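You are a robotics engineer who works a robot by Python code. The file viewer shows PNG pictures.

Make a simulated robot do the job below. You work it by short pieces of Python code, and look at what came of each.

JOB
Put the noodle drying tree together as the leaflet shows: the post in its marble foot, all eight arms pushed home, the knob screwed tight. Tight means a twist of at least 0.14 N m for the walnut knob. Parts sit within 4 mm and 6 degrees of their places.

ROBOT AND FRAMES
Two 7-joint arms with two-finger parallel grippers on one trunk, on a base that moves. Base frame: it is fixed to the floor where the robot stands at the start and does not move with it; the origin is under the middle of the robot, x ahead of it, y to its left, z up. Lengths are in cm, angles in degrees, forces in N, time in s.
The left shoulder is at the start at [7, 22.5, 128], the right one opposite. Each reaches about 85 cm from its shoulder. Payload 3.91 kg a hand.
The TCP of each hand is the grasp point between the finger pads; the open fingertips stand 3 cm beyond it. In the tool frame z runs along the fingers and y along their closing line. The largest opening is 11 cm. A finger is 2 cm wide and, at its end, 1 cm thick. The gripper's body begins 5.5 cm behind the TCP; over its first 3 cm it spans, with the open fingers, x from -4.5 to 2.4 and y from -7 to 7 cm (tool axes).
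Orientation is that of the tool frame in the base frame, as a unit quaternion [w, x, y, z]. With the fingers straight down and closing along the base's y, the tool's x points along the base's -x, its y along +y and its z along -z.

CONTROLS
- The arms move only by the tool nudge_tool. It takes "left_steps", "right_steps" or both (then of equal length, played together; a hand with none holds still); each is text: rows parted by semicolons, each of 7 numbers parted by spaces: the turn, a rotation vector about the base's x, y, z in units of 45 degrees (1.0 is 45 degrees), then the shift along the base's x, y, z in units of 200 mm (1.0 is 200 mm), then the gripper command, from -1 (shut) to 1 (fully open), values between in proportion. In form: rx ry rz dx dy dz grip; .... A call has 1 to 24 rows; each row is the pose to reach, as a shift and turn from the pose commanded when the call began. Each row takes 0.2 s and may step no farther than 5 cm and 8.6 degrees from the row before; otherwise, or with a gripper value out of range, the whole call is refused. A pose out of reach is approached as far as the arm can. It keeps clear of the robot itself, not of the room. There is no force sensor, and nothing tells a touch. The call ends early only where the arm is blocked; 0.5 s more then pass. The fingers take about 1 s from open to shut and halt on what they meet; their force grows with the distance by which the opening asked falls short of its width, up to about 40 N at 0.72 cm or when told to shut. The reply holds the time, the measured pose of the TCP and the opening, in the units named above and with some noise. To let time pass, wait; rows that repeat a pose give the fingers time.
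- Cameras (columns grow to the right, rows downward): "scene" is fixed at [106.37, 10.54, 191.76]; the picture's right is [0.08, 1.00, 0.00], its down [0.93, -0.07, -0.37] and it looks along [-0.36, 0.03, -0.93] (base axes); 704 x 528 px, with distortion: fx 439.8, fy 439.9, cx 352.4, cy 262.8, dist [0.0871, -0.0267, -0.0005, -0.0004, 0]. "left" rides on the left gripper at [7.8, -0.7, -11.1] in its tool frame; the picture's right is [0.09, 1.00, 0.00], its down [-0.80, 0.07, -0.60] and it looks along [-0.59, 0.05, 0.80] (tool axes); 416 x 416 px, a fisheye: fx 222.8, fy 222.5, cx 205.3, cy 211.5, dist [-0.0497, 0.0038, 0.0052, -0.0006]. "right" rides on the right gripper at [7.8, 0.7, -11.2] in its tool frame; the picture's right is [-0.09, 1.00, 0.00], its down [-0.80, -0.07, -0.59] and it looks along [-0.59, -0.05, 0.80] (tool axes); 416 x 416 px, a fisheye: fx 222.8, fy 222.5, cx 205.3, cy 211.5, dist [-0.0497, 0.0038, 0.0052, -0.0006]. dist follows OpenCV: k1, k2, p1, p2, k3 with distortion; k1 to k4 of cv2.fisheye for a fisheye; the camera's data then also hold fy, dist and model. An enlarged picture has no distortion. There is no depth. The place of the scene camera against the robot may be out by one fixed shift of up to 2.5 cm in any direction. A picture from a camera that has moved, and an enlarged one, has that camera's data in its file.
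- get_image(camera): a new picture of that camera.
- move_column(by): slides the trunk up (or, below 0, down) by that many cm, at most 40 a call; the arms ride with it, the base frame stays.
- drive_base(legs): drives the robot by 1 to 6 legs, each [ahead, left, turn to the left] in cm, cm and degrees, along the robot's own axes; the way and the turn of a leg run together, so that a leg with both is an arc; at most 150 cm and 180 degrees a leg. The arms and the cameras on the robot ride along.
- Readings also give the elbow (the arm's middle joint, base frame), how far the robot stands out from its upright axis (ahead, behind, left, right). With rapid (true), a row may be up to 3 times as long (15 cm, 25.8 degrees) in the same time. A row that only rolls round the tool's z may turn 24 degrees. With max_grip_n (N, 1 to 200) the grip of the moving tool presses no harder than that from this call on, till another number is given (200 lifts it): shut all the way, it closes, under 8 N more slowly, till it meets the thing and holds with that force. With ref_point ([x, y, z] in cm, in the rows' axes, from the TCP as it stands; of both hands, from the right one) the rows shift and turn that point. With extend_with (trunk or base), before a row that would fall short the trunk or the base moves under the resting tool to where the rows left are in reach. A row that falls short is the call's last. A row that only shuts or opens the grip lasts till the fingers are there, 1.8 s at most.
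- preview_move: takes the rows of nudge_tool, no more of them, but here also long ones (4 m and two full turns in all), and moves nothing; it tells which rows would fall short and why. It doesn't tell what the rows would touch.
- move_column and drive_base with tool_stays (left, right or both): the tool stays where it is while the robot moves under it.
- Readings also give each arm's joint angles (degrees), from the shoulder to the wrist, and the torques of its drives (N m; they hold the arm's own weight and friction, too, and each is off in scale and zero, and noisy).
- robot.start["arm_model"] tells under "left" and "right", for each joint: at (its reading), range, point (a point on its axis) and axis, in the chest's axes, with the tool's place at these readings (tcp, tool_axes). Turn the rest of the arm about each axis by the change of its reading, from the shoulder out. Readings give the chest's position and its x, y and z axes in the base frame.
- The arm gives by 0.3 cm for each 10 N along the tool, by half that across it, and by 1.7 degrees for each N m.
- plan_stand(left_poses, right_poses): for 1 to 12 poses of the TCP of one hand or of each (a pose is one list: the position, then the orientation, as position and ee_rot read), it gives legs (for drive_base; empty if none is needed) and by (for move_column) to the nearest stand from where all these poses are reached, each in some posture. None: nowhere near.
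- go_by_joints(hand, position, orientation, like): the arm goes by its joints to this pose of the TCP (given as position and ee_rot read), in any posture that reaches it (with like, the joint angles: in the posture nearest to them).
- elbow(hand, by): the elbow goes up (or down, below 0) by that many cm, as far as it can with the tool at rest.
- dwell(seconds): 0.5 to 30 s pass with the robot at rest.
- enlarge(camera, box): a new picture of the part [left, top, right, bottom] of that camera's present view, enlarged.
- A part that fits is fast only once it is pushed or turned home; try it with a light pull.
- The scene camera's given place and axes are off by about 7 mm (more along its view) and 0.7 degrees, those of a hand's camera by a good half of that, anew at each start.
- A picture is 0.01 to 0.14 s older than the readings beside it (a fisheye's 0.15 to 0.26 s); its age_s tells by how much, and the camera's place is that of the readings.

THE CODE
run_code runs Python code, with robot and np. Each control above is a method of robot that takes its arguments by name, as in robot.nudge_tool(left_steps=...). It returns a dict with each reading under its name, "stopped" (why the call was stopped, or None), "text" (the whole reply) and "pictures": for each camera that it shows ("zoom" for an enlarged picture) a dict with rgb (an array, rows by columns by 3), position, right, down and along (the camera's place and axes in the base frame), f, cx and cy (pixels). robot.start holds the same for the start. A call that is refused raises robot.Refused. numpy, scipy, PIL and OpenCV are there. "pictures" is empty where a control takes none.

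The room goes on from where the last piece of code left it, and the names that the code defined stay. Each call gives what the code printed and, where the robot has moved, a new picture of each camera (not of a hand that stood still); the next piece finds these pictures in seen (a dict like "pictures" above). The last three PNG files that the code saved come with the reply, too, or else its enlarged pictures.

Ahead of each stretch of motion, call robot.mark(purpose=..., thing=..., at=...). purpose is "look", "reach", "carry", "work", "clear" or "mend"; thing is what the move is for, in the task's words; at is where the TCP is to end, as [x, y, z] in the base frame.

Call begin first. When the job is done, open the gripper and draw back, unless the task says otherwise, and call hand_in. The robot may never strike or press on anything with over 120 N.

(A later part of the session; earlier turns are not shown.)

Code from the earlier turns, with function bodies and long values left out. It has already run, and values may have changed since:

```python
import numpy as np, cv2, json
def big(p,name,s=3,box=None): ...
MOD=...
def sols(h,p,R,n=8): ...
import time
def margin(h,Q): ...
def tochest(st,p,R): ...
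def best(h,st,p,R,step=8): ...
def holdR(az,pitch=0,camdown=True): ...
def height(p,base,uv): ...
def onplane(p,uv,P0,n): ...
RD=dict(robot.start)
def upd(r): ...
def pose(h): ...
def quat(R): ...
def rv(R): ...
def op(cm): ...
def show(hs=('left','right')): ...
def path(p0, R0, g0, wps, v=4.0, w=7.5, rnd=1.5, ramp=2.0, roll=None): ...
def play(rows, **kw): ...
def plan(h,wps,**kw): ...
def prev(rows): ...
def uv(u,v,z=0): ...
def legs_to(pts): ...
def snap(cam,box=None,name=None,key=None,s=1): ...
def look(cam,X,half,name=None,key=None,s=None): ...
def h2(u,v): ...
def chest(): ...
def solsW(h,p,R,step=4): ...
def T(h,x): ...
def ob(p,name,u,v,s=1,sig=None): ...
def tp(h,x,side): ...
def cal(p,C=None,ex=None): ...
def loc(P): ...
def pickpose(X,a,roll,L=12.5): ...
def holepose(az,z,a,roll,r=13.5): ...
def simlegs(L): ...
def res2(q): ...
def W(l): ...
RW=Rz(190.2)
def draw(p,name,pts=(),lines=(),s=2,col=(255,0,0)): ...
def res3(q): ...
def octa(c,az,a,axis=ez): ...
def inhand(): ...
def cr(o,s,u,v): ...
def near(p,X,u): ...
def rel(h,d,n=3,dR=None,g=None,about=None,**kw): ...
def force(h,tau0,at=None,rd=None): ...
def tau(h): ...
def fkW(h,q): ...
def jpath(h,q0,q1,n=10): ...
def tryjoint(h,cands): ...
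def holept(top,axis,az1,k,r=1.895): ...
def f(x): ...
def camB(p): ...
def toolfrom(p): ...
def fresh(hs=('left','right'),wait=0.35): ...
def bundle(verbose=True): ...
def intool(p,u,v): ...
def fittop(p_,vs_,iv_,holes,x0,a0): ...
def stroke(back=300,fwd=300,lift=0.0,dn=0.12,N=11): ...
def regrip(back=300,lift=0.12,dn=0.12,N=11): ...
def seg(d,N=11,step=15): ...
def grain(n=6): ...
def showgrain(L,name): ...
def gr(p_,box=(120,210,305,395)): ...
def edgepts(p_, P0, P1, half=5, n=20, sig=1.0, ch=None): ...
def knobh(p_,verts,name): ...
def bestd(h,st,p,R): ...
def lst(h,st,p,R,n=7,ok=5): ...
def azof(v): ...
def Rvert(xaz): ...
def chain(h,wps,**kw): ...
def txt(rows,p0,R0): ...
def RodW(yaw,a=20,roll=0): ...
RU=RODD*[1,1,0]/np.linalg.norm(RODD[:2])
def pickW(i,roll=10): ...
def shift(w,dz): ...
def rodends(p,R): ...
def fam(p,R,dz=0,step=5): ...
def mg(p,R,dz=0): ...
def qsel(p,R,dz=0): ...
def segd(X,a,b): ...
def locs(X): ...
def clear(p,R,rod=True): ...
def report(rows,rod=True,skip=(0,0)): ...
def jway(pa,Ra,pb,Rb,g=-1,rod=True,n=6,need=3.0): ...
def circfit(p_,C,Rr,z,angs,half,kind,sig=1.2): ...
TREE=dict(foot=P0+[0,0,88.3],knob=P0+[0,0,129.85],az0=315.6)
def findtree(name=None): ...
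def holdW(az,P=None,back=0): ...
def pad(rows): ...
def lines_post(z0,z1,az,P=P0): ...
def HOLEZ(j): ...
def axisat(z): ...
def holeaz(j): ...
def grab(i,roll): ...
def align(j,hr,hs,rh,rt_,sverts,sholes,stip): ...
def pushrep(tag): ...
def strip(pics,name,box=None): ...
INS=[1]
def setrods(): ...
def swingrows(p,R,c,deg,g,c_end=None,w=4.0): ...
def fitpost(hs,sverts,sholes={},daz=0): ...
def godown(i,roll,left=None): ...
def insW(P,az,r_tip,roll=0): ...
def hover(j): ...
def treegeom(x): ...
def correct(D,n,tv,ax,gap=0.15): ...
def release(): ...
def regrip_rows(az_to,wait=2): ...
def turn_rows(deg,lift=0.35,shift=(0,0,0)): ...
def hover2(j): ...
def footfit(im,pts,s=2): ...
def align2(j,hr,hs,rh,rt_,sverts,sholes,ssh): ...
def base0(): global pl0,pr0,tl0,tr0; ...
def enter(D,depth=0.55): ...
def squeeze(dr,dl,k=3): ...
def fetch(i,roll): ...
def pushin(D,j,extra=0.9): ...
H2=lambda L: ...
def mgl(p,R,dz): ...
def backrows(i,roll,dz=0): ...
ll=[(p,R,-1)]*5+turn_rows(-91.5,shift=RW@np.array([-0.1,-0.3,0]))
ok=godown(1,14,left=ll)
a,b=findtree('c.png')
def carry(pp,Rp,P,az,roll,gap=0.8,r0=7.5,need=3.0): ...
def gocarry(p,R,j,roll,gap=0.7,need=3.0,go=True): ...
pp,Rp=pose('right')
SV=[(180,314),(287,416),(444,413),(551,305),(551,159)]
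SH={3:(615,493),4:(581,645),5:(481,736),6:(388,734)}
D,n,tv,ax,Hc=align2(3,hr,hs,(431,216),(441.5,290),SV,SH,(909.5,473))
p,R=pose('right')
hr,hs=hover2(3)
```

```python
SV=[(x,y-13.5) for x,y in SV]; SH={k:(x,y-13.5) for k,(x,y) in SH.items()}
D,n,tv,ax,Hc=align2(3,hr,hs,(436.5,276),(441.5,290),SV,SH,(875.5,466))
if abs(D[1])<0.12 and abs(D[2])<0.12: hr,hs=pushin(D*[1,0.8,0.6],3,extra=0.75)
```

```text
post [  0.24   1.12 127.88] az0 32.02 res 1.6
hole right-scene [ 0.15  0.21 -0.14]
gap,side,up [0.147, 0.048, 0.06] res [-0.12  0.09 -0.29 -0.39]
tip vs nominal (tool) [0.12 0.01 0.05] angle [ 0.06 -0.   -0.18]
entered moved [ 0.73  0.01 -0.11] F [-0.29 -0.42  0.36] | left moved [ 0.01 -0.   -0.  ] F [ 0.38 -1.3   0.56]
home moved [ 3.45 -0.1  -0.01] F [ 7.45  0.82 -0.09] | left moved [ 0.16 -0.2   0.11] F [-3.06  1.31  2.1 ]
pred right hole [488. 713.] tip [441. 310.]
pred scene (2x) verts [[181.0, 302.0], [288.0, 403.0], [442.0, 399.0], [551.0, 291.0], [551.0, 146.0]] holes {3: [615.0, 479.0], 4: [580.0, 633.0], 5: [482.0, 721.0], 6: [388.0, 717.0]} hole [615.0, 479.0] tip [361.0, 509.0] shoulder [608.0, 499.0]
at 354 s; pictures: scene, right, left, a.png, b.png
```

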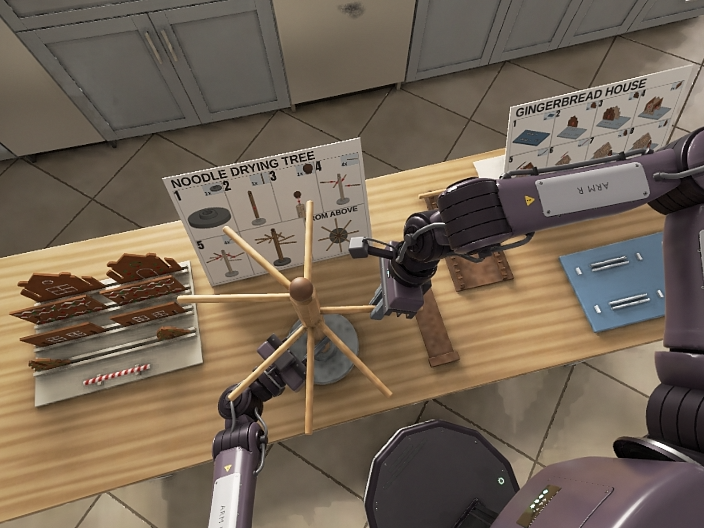

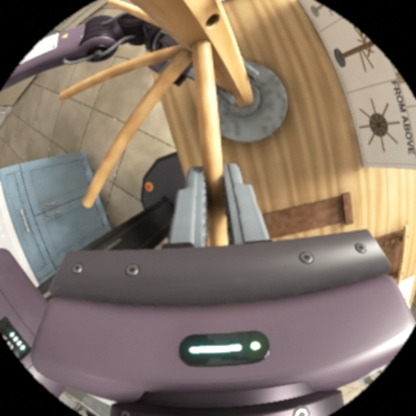

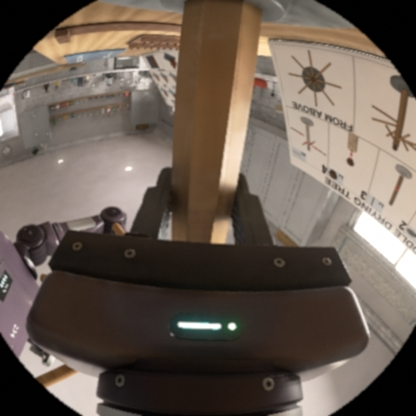

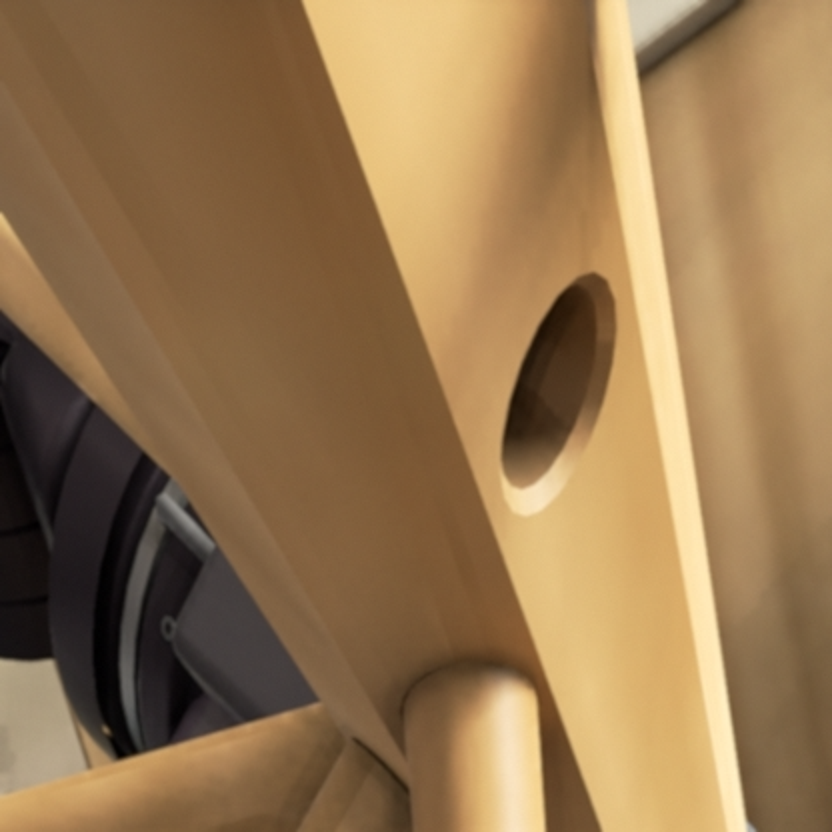

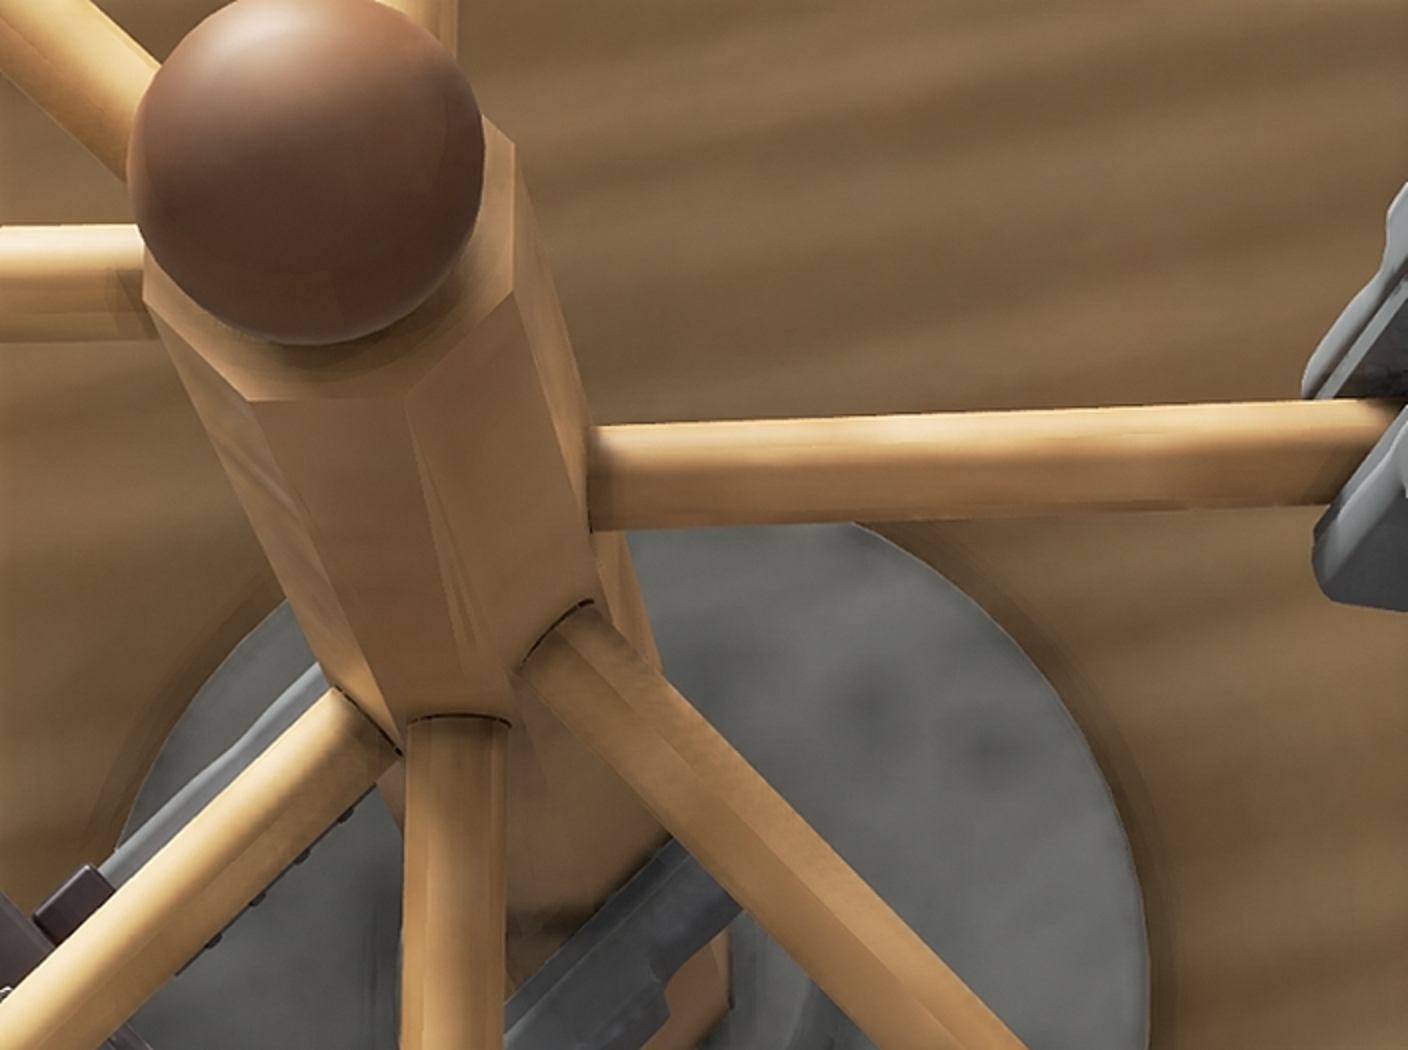

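```python
release(); INS.append(3); setrods()
ft=TREE['foot'].copy(); a,b=findtree(); TREE['foot']=ft; big(b,'b.png',2)
print({r:mg(*pickW(0,r)) for r in (14,15,16,17,18)})
ok=fetch(0,16); print(ok,RD['right_joint angles'])
big(snap('right',[120,0,300,180]),'a.png',1)
a,b=findtree(); TREE['foot']=ft; big(b,'b.png',2)
```

```text
foot [ 0.    1.18 88.  ] 1.64 knob [  0.1    1.16 129.85] 1.17
{14: 15, 15: 19, 16: 21, 17: 24, 18: 27}
  bulge [ 0 -3  3] clear 2.5 [ 132.   48. -118.  112.  -57.   33.  -62.] [ 56.  35. -39.  34. -60. -60.   2.]
29 {'post': 4.0, 'rods': 5.0, 'N': 1.9, 'G': 9.6, 'rack': 4.6}
every row is in reach
pick error [ 0.01 -0.42 -0.05]
False [65.2, 24.4, -55.6, 2.6, -45.5, -40.9, -10.4]
foot [-0.01  1.2  88.  ] 2.48 knob [  0.11   1.15 129.85] 1.15
at 365 s; pictures: scene, right, left, a.png, b.png
```

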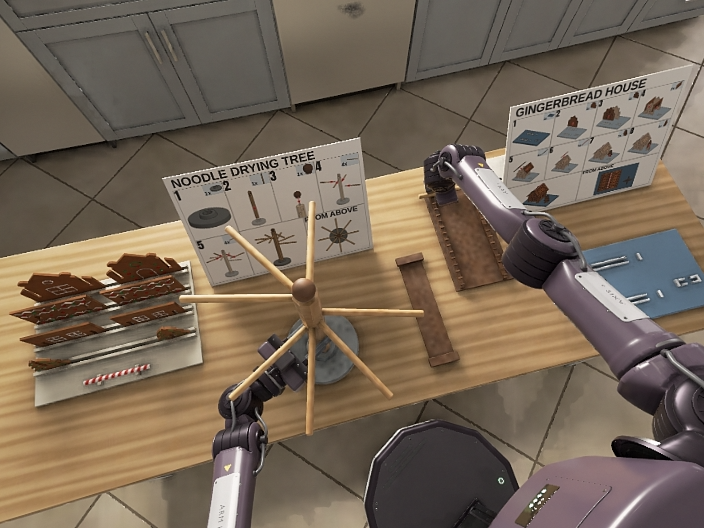

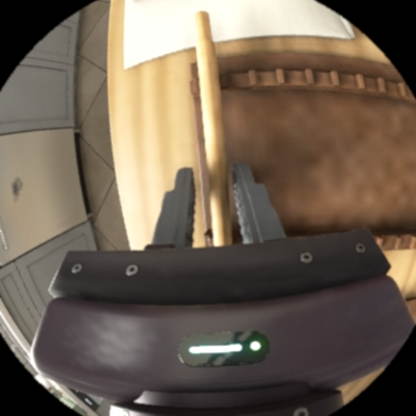

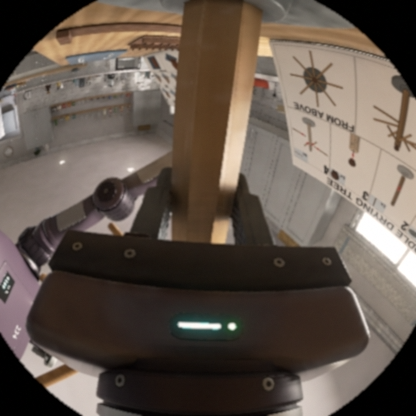

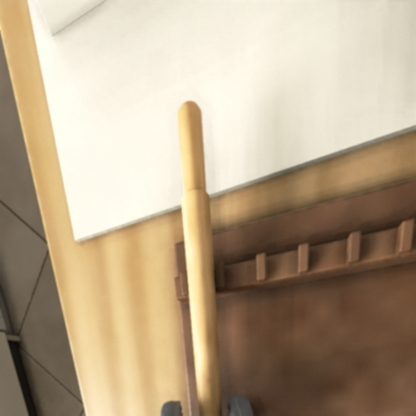

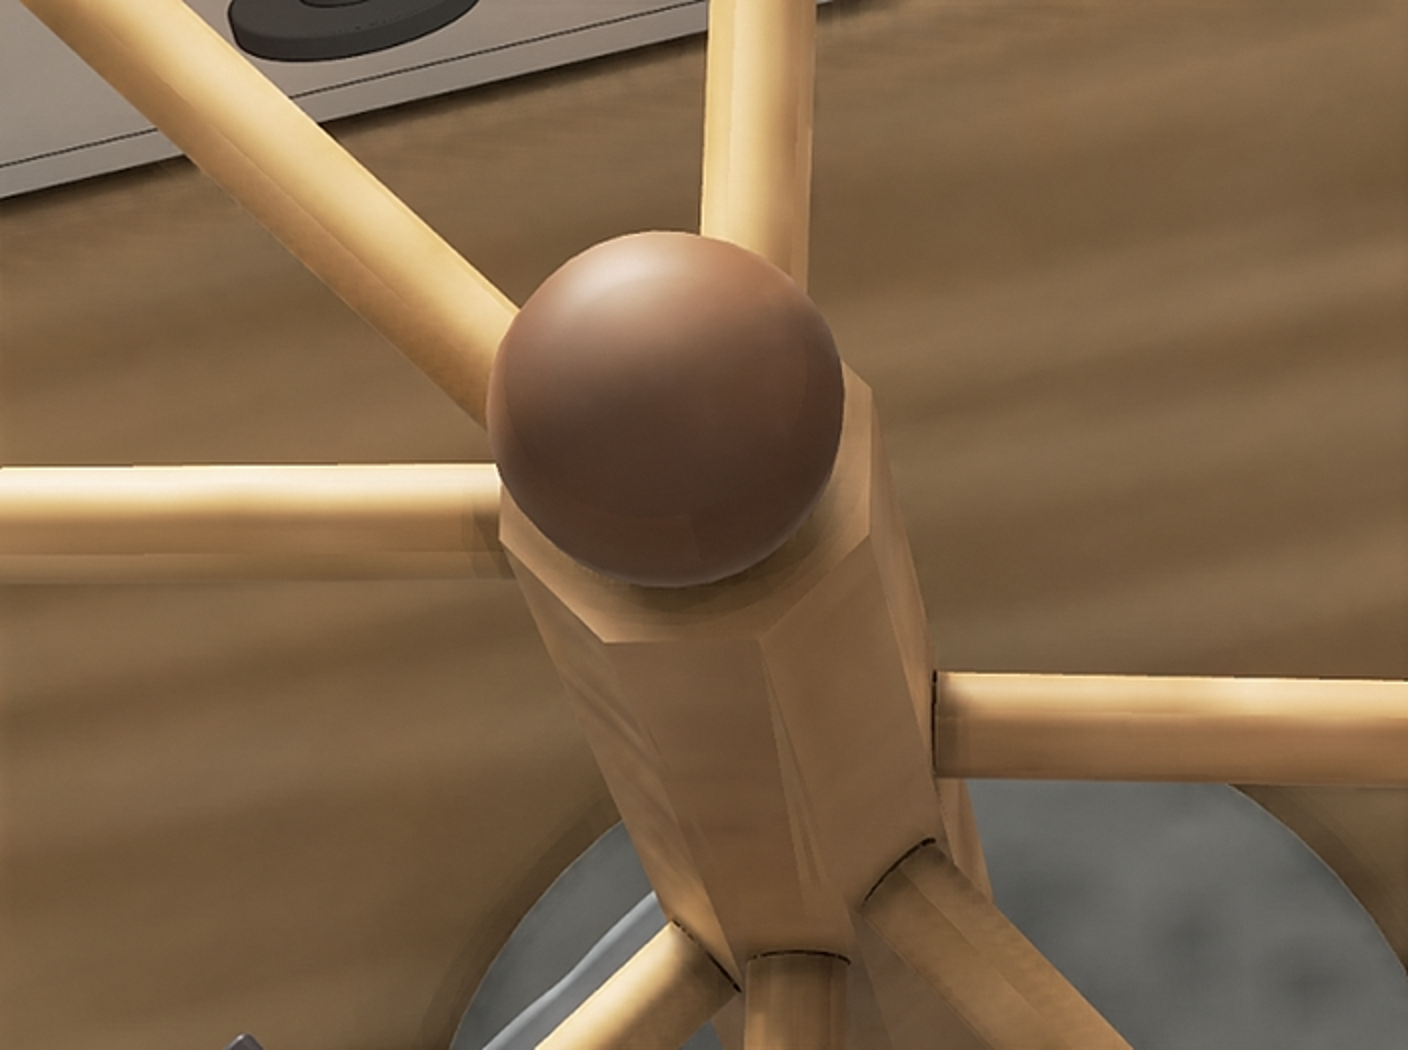

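```python
fresh(); p,R=pose('right'); p0,R0=pickW(0,16); print('err local',RW.T@(p-p0),'tool',R0.T@(p-p0),'rot',rv(R@R0.T),RD['right_joint angles'],MOD['right']['rg'].tolist(),RD['chest position'])
z=snap('right',[160,130,270,240]); a_,b_=rodends(p0,R0); c=cal(z)
draw(z,'a.png',[p+R@np.array([0,y,2.0]) for y in(-1.25,0,1.25)],[(a_,b_)],s=2)
print(prev({'right':[(p0,R0,op(2.5))]})['text'])
```

```text
err local [ 0.39 -0.    0.17] tool [ 0.01 -0.42 -0.05] rot [-0.02  0.04 -0.14] [65.2, 24.4, -55.6, 2.6, -45.5, -40.9, -10.4] [[-66.0, 170.0], [-23.0, 147.0], [-147.0, 147.0], [2.0, 144.0], [-84.0, 84.0], [-115.0, 115.0], [-172.0, 172.0]] [128.93, 39.01, 136.08]
every row is in reach
every row is in reach
at 365 s; pictures: scene, a.png
```

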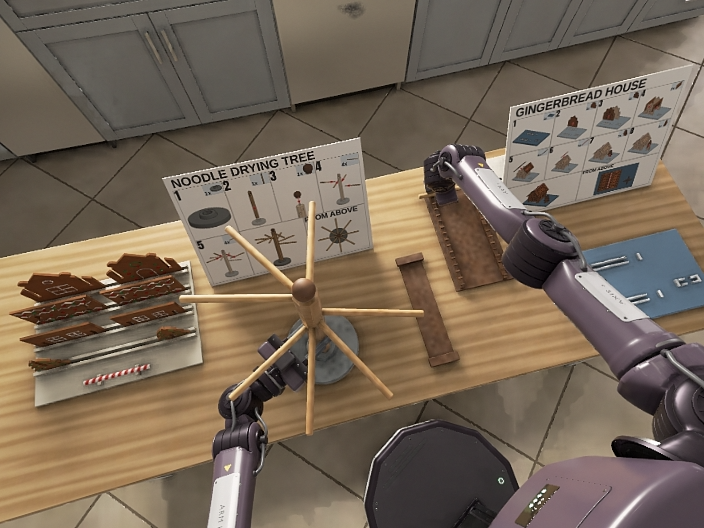

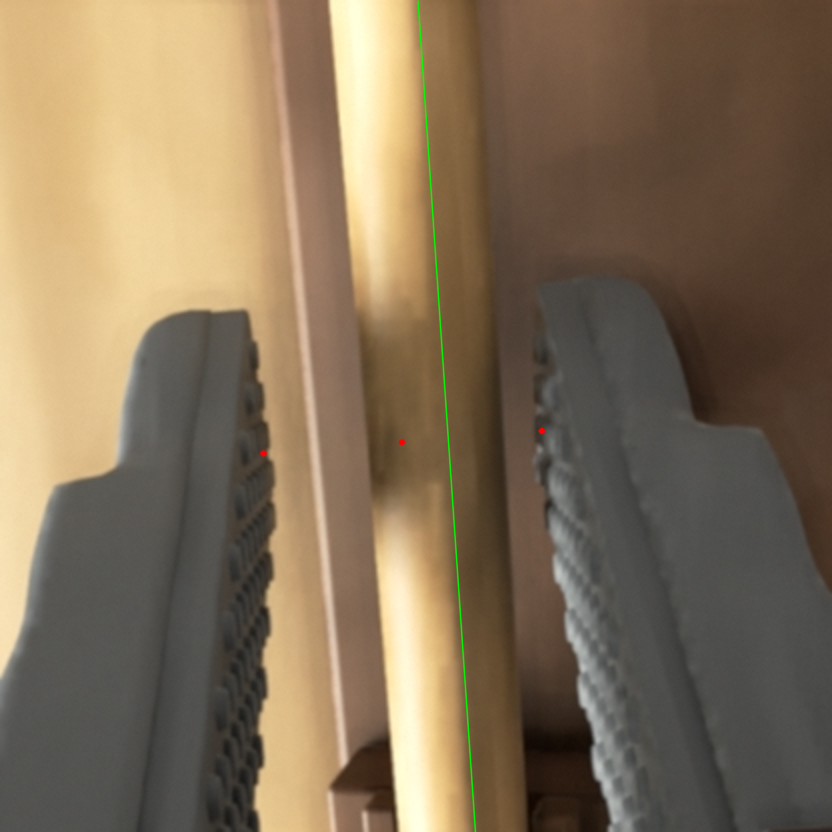

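```python
q=p+0.31*R[:,1]; robot.mark(purpose='reach',thing='arm',at=q.tolist())
play({'right':[(q,R,op(2.2)),(q,R,op(2.0)),(q,R,-1),(q,R,-1)]}); fresh(); print(RD['right_opening'],R0.T@(pose('right')[0]-p0),RD['right_joint angles'])
footfit(b,[(1228,785),(1320,865),(1405,975),(624,820),(530,905),(450,1045)])
fitpost(b,H2([(499,538),(605,642),(761,641),(869,535),(871,390)]),dict(zip((3,4,5,6),H2([(935,724),(900,871),(800,962),(707,958)]))),-1); setrods()
pp,Rp=pose('right')
for roll in (-10,-4):
    print(roll,{k:round(float(v),1) for k,v in clear(*insW(axisat(HOLEZ(2)),holeaz(2),-1.3,roll),False).items()})
    try: gocarry(pp,Rp,2,roll,gap=0.5,need=3.6,go=False)
    except Exception as e: print(e)
```

```text
1.08 [0.09 0.03 0.03] [63.4, 26.6, -55.5, 7.7, -47.6, -42.2, -7.4]
foot [ 0.22  1.22 88.  ] [ 0.03 -0.04  0.02 -0.03  0.04 -0.02]
post [  0.15   1.14 127.88] az0 31.24 res 1.9 tilt 0.15 holes [31, 346, 301, 256, 211, 166, 121, 76]
-10 {'post': 5.0, 'rods': 3.7, 'N': 25.8, 'G': 45.1, 'rack': 28.9}
no path
-4 {'post': 4.9, 'rods': 3.8, 'N': 25.0, 'G': 45.1, 'rack': 29.1}
no path
at 366 s; pictures: scene, right
```

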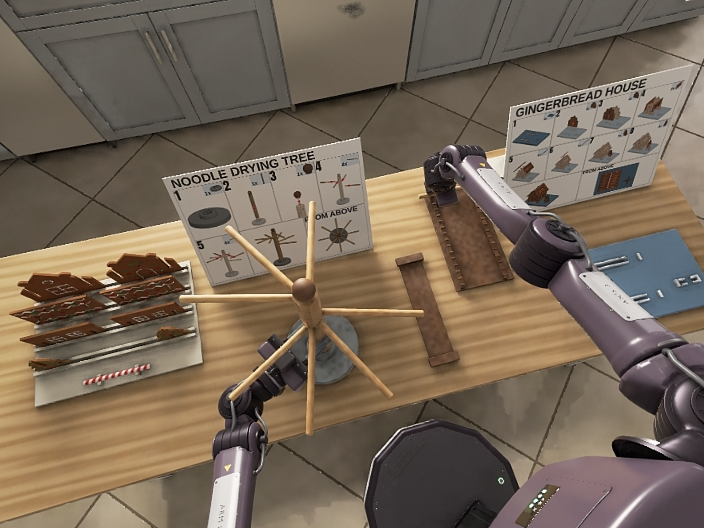

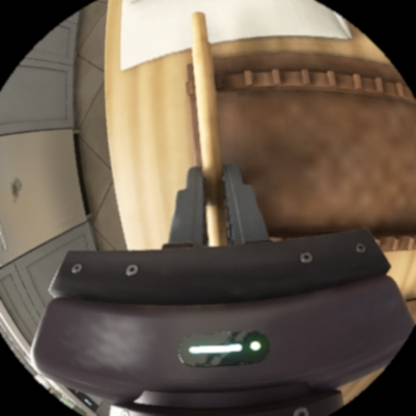

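```python
def lastrows(dx,dy,dz,roll,need=3.4,gap=0.5,r0=7.5):
    P=axisat(HOLEZ(2)); az=holeaz(2); pa=pp+[0,0,5]-RU*3.6+RW@np.array([-1.0,0,0]); pm=pp+RW@np.array([dx,dy,dz]); pe,Re=insW(P,az,r0,roll); pf,_=insW(P,az,1.895+gap,roll)
    w=[(pp+[0,0,1.2]-RU*0.2,Rp,-1),(pp+[0,0,2.5]-RU*2.2,Rp,-1),(pa,Rp,-1),(pm,Rp,-1)]+jway(pm,Rp,pe,Re,need=need)+[(pe,Re,-1),(pf,Re,-1)]
    r1=plan('right',w[:-1]+[(w[-1][0]+(w[-2][0]-w[-1][0])*0.25,w[-1][1],-1)],v=3,w=8); r2=path(*r1[-1],[w[-1]],v=0.8,rnd=1)
    rows=r1+r2+r2[-1:]; print((dx,dy,dz,roll),len(rows),report(rows,skip=(4,8)),report(rows[:5])); return rows
C_={}
for k in ((-9,2,10,-6),(-12,2,12,-6),(-14,0,14,-6)):
    try: C_[k]=lastrows(*k); print(prev({'right':C_[k]})['text'][:300])
    except Exception as e: print(k,e)
```

```text
bulge [-6  0  0] clear 3.6 [  99.   45. -130.   72.  -69.   -8.   63.] [ 129.   47. -127.   93.  -61.   35. -132.]
(-9, 2, 10, -6) 40 {'post': 5.9, 'rods': 3.7, 'N': 6.1, 'G': -0.3, 'rack': 4.8} {'post': 30.3, 'rods': 21.5, 'N': 9.7, 'G': -0.3, 'rack': -2.4}
every row is in reach
every row is in reach
  bulge [0 0 0] clear 3.8 [ 105.   49. -133.   83.  -72.   -9.   68.] [ 129.   47. -127.   93.  -61.   35. -132.]
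(-12, 2, 12, -6) 42 {'post': 6.7, 'rods': 3.6, 'N': 3.4, 'G': -0.1, 'rack': 4.7} {'post': 30.2, 'rods': 21.2, 'N': 9.6, 'G': -0.1, 'rack': -2.4}
every row is in reach
every row is in reach
  bulge [0 0 0] clear 4.0 [ 110.   55. -134.   91.  -75.  -11.   69.] [ 129.   47. -127.   93.  -61.   35. -132.]
(-14, 0, 14, -6) 43 {'post': 6.7, 'rods': 3.7, 'N': 5.0, 'G': -0.4, 'rack': 4.8} {'post': 30.7, 'rods': 21.7, 'N': 9.7, 'G': -0.4, 'rack': -2.4}
every row is in reach
every row is in reach
at 366 s; pictures: scene
```

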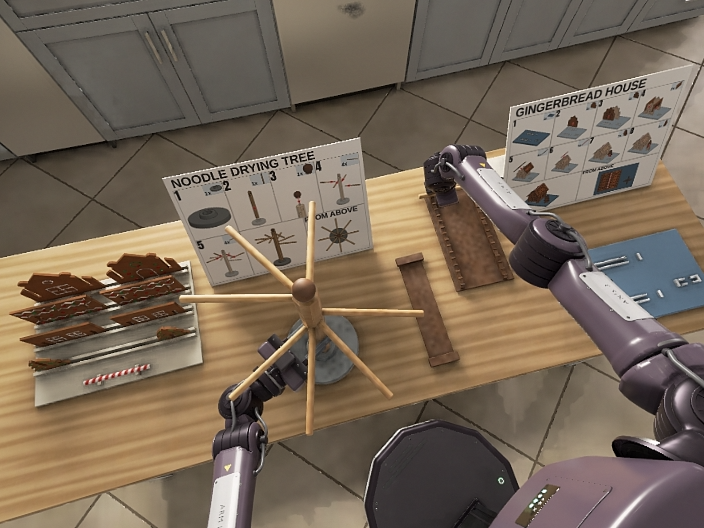

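```python
C_={}
for k in ((-9,6,10,-6),(-11,6.5,12,-6),(-13,6.5,13,-6)):
    try: C_[k]=lastrows(*k); print(prev({'right':C_[k]})['text'][:300])
    except Exception as e: print(k,e)
```

```text
bulge [-3  0  0] clear 3.8 [  97.   39. -129.   69.  -70.   -5.   66.] [ 129.   47. -127.   93.  -61.   35. -132.]
(-9, 6, 10, -6) 40 {'post': 6.4, 'rods': 3.5, 'N': 3.4, 'G': 1.9, 'rack': 4.7} {'post': 28.5, 'rods': 19.3, 'N': 9.5, 'G': 1.9, 'rack': -2.4}
every row is in reach
every row is in reach
  bulge [0 0 0] clear 3.7 [ 104.   39. -135.   77.  -70.   -3.   72.] [ 129.   47. -127.   93.  -61.   35. -132.]
(-11, 6.5, 12, -6) 41 {'post': 6.7, 'rods': 3.5, 'N': 2.5, 'G': 1.8, 'rack': 5.0} {'post': 28.6, 'rods': 19.3, 'N': 9.5, 'G': 1.8, 'rack': -2.4}
every row is in reach
every row is in reach
  bulge [0 0 0] clear 3.9 [ 107.   41. -135.   83.  -72.   -4.   75.] [ 129.   47. -127.   93.  -61.   35. -132.]
(-13, 6.5, 13, -6) 42 {'post': 6.5, 'rods': 3.6, 'N': 3.7, 'G': 1.6, 'rack': 4.8} {'post': 28.8, 'rods': 19.5, 'N': 9.5, 'G': 1.6, 'rack': -2.4}
every row is in reach
every row is in reach
at 366 s; pictures: scene
```

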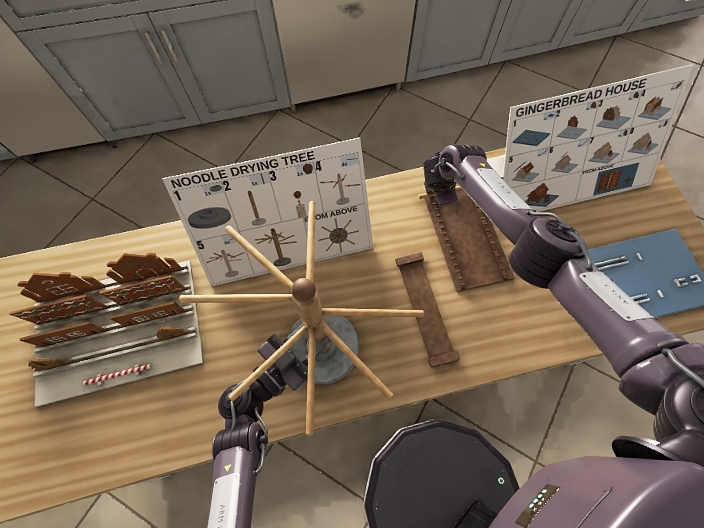

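```python
rows=C_[(-9,6,10,-6)]; fresh(); p,R=pose('right')
pre=[(p,R,-1)]+rows[:3]; rows2=[]
for a_,b_ in zip(pre[:-1],pre[1:]): rows2+=[((a_[0]+b_[0])/2,b_[1],-1),b_]
rows2+=rows[3:]
t=prev({'right':rows2})['text']
if 'every row' in t:
    robot.mark(purpose='carry',thing='arm',at=rows[-1][0].tolist()); play({'right':rows2}); upd(robot.dwell(seconds=0.6)); hr,hs=hover2(2); print(RD['right_joint angles'])
```

```text
every row is in reach
pred right hole [456. 241.] tip [441. 310.]
pred scene (2x) verts [[254.0, 497.0], [359.0, 600.0], [513.0, 598.0], [623.0, 492.0], [625.0, 346.0]] holes {3: [687.0, 677.0], 4: [650.0, 831.0], 5: [551.0, 917.0], 6: [458.0, 911.0]} hole [629.0, 519.0] tip [669.0, 500.0] shoulder [847.0, 328.0]
[121.8, 44.9, -115.0, 94.4, -65.7, 30.9, -127.2]
at 377 s; pictures: scene, right, left, a.png, b.png
```

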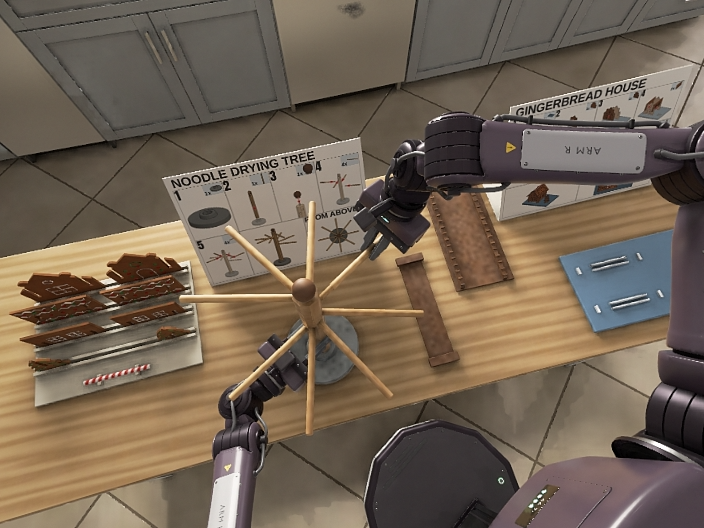

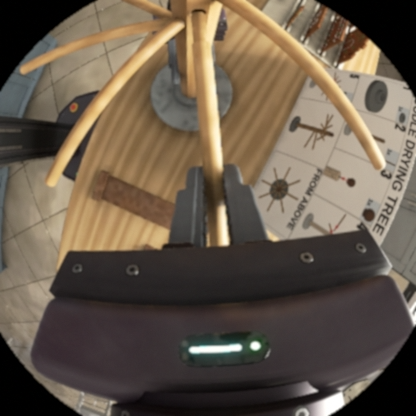

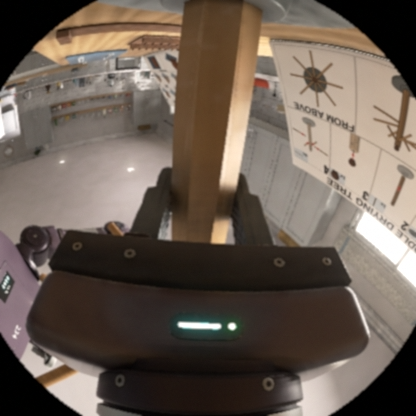

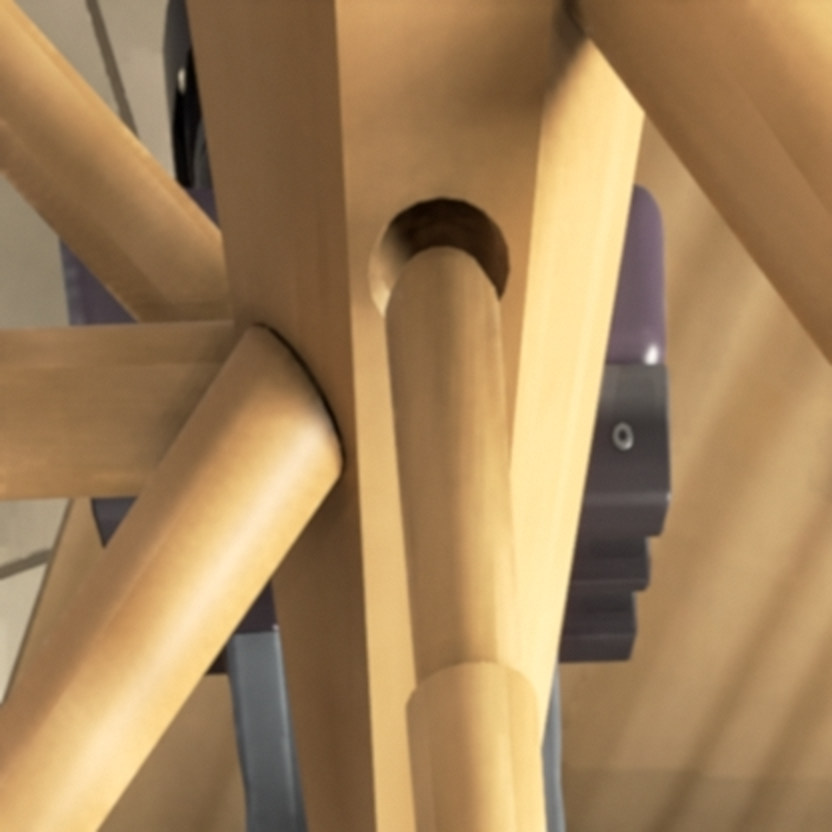

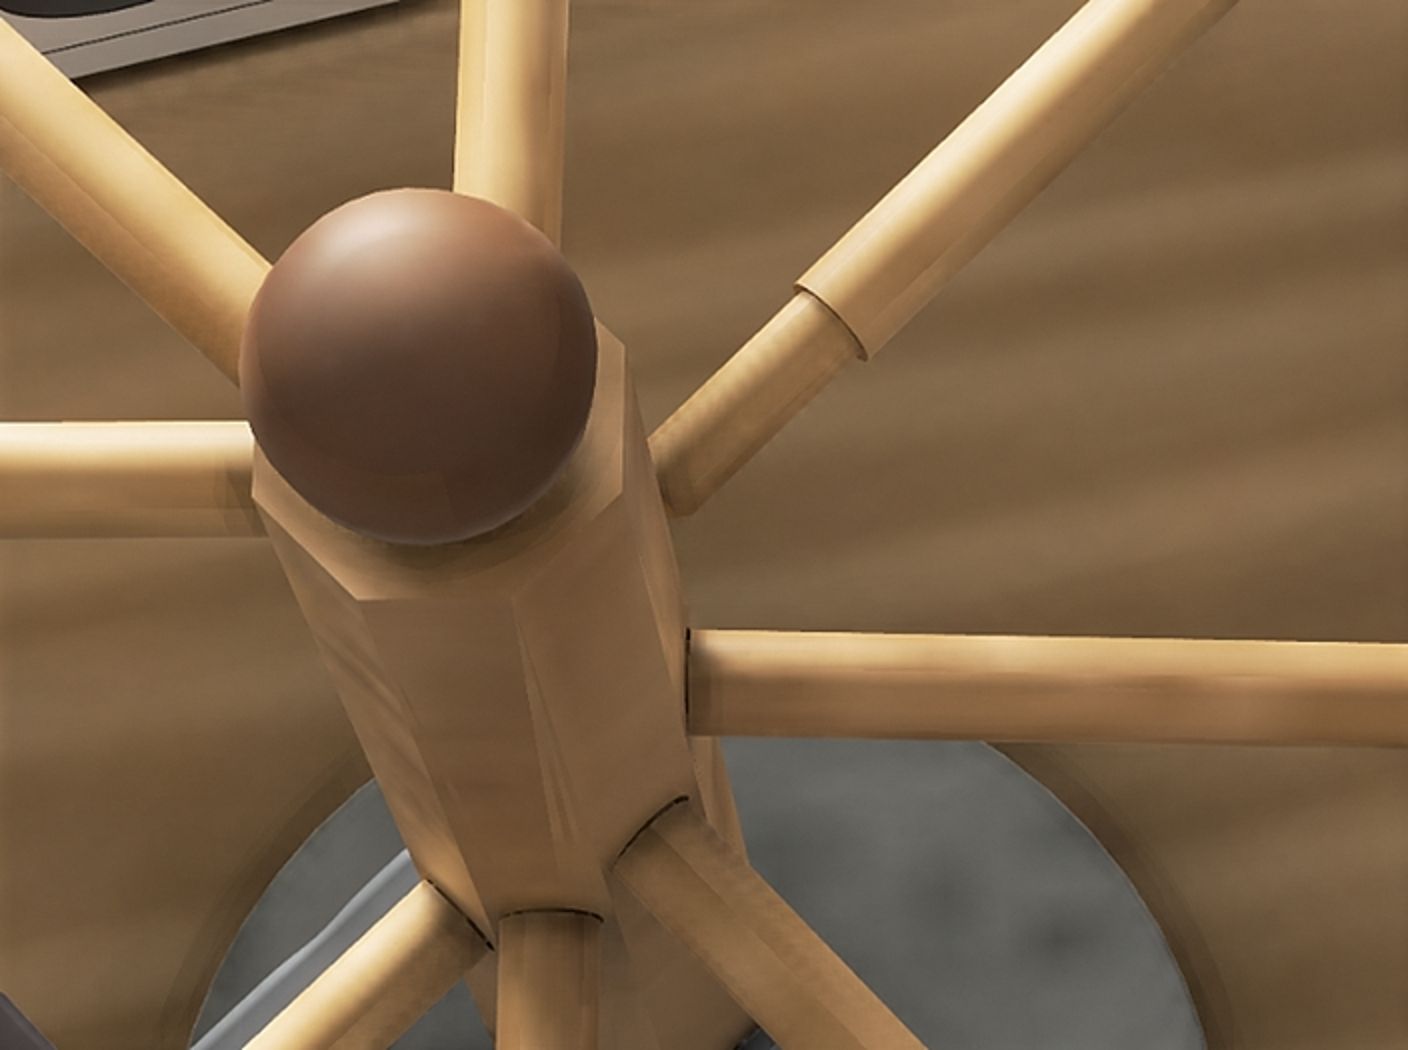

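```python
SV=[(252,496),(358,600),(514,599),(623,493),(624,347)]; SH={3:(688,682),4:(653,830),5:(552,920),6:(460,915)}
D,n,tv,ax,Hc=align2(2,hr,hs,(439,274),(443,295),SV,SH,(830.5,323.5))
fresh(); p,R=pose('right'); robot.mark(purpose='work',thing='arm',at=(p-3.4*n).tolist())
correct(D,n,tv,ax,gap=0.17); hr,hs=hover2(2)
```

```text
post [  0.13   1.14 127.88] az0 31.18 res 2.0
hole right-scene [ 0.02  0.19 -0.11]
gap,side,up [0.343, -0.009, 0.271] res [-0.34  0.07 -0.73 -0.53]
tip vs nominal (tool) [0.1  0.02 0.1 ] angle [0.19 0.16 0.03]
pred right hole [435. 256.] tip [441. 310.]
pred scene (2x) verts [[254.0, 499.0], [359.0, 601.0], [513.0, 599.0], [623.0, 493.0], [625.0, 348.0]] holes {3: [687.0, 678.0], 4: [650.0, 832.0], 5: [551.0, 917.0], 6: [458.0, 912.0]} hole [629.0, 520.0] tip [643.0, 509.0] shoulder [820.0, 337.0]
at 378 s; pictures: scene, a.png, b.png
```

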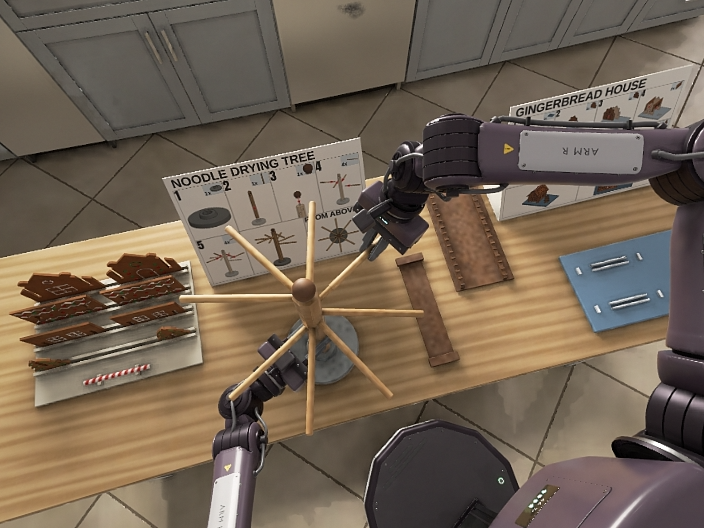

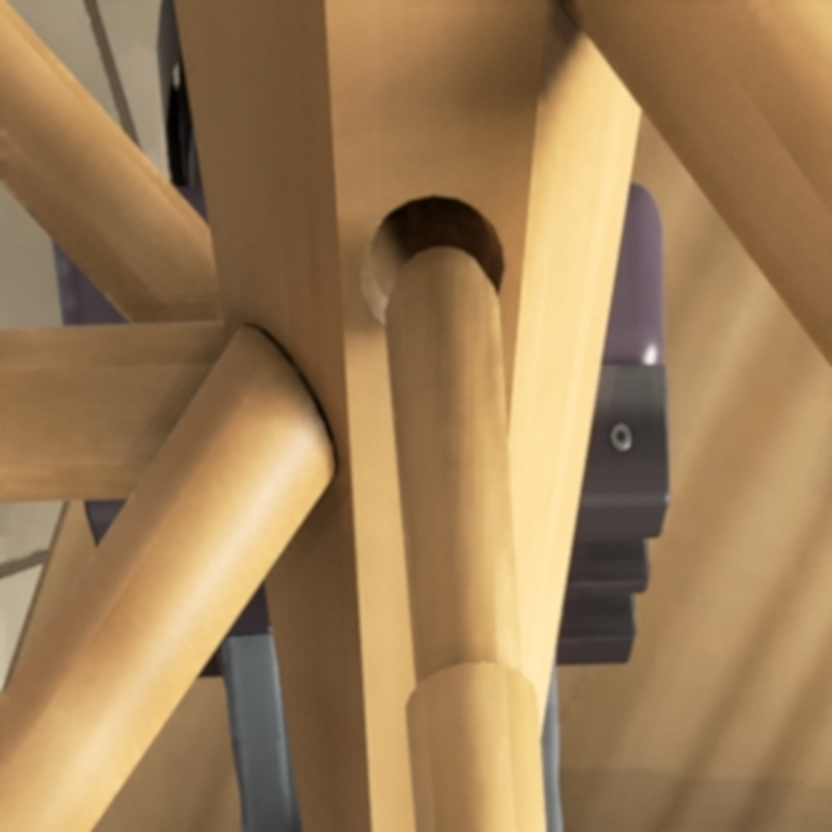

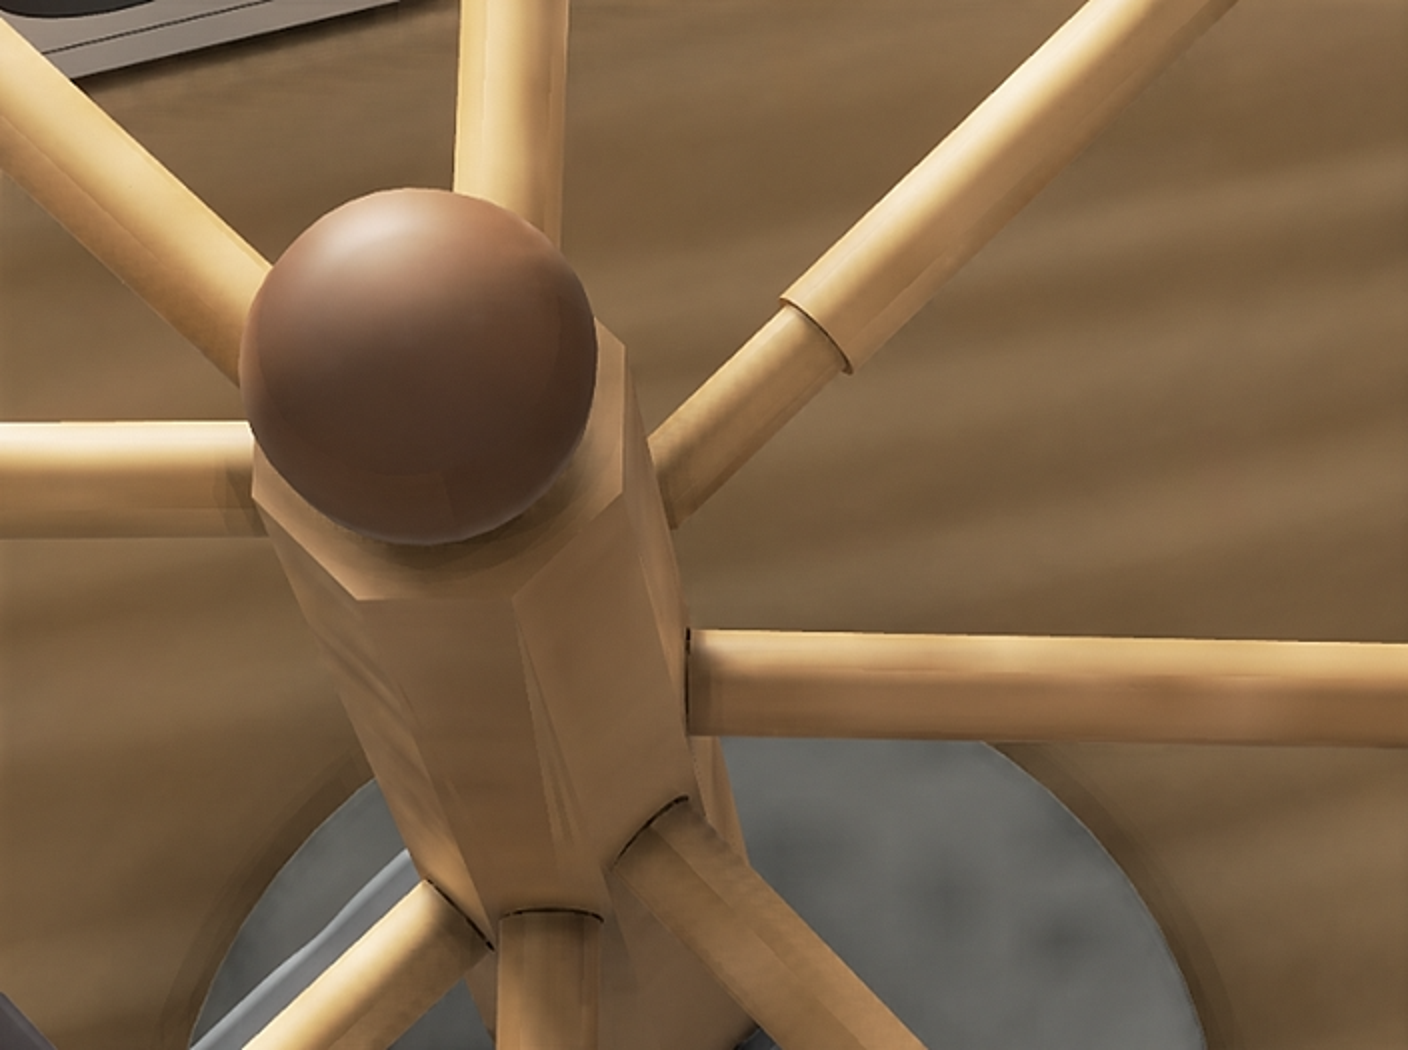

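```python
D,n,tv,ax,Hc=align2(2,hr,hs,(432.5,272),(443,295),SV,SH,(815.5,336))
if abs(D[1])<0.12 and abs(D[2])<0.12: hr,hs=pushin(D,2,extra=0.8)
```

```text
post [  0.13   1.14 127.88] az0 31.18 res 2.0
hole right-scene [-0.02  0.07 -0.05]
gap,side,up [0.166, 0.069, 0.017] res [-0.34  0.07 -0.73 -0.52]
tip vs nominal (tool) [0.1  0.02 0.08] angle [ 0.19  0.17 -0.1 ]
entered moved [ 0.79 -0.01  0.07] F [ 0.34 -0.25 -0.32] | left moved [0. 0. 0.] F [0.58 0.27 0.42]
home moved [ 3.51 -0.01  0.21] F [ 9.81  0.09 -1.58] | left moved [ 0.11  0.08 -0.08] F [-5.48  2.17 -1.08]
pred right hole [484. 745.] tip [441. 310.]
pred scene (2x) verts [[254.0, 499.0], [359.0, 601.0], [513.0, 599.0], [623.0, 493.0], [625.0, 348.0]] holes {3: [687.0, 678.0], 4: [650.0, 832.0], 5: [551.0, 917.0], 6: [458.0, 912.0]} hole [629.0, 520.0] tip [432.0, 724.0] shoulder [615.0, 549.0]
at 381 s; pictures: scene, right, left, a.png, b.png
```

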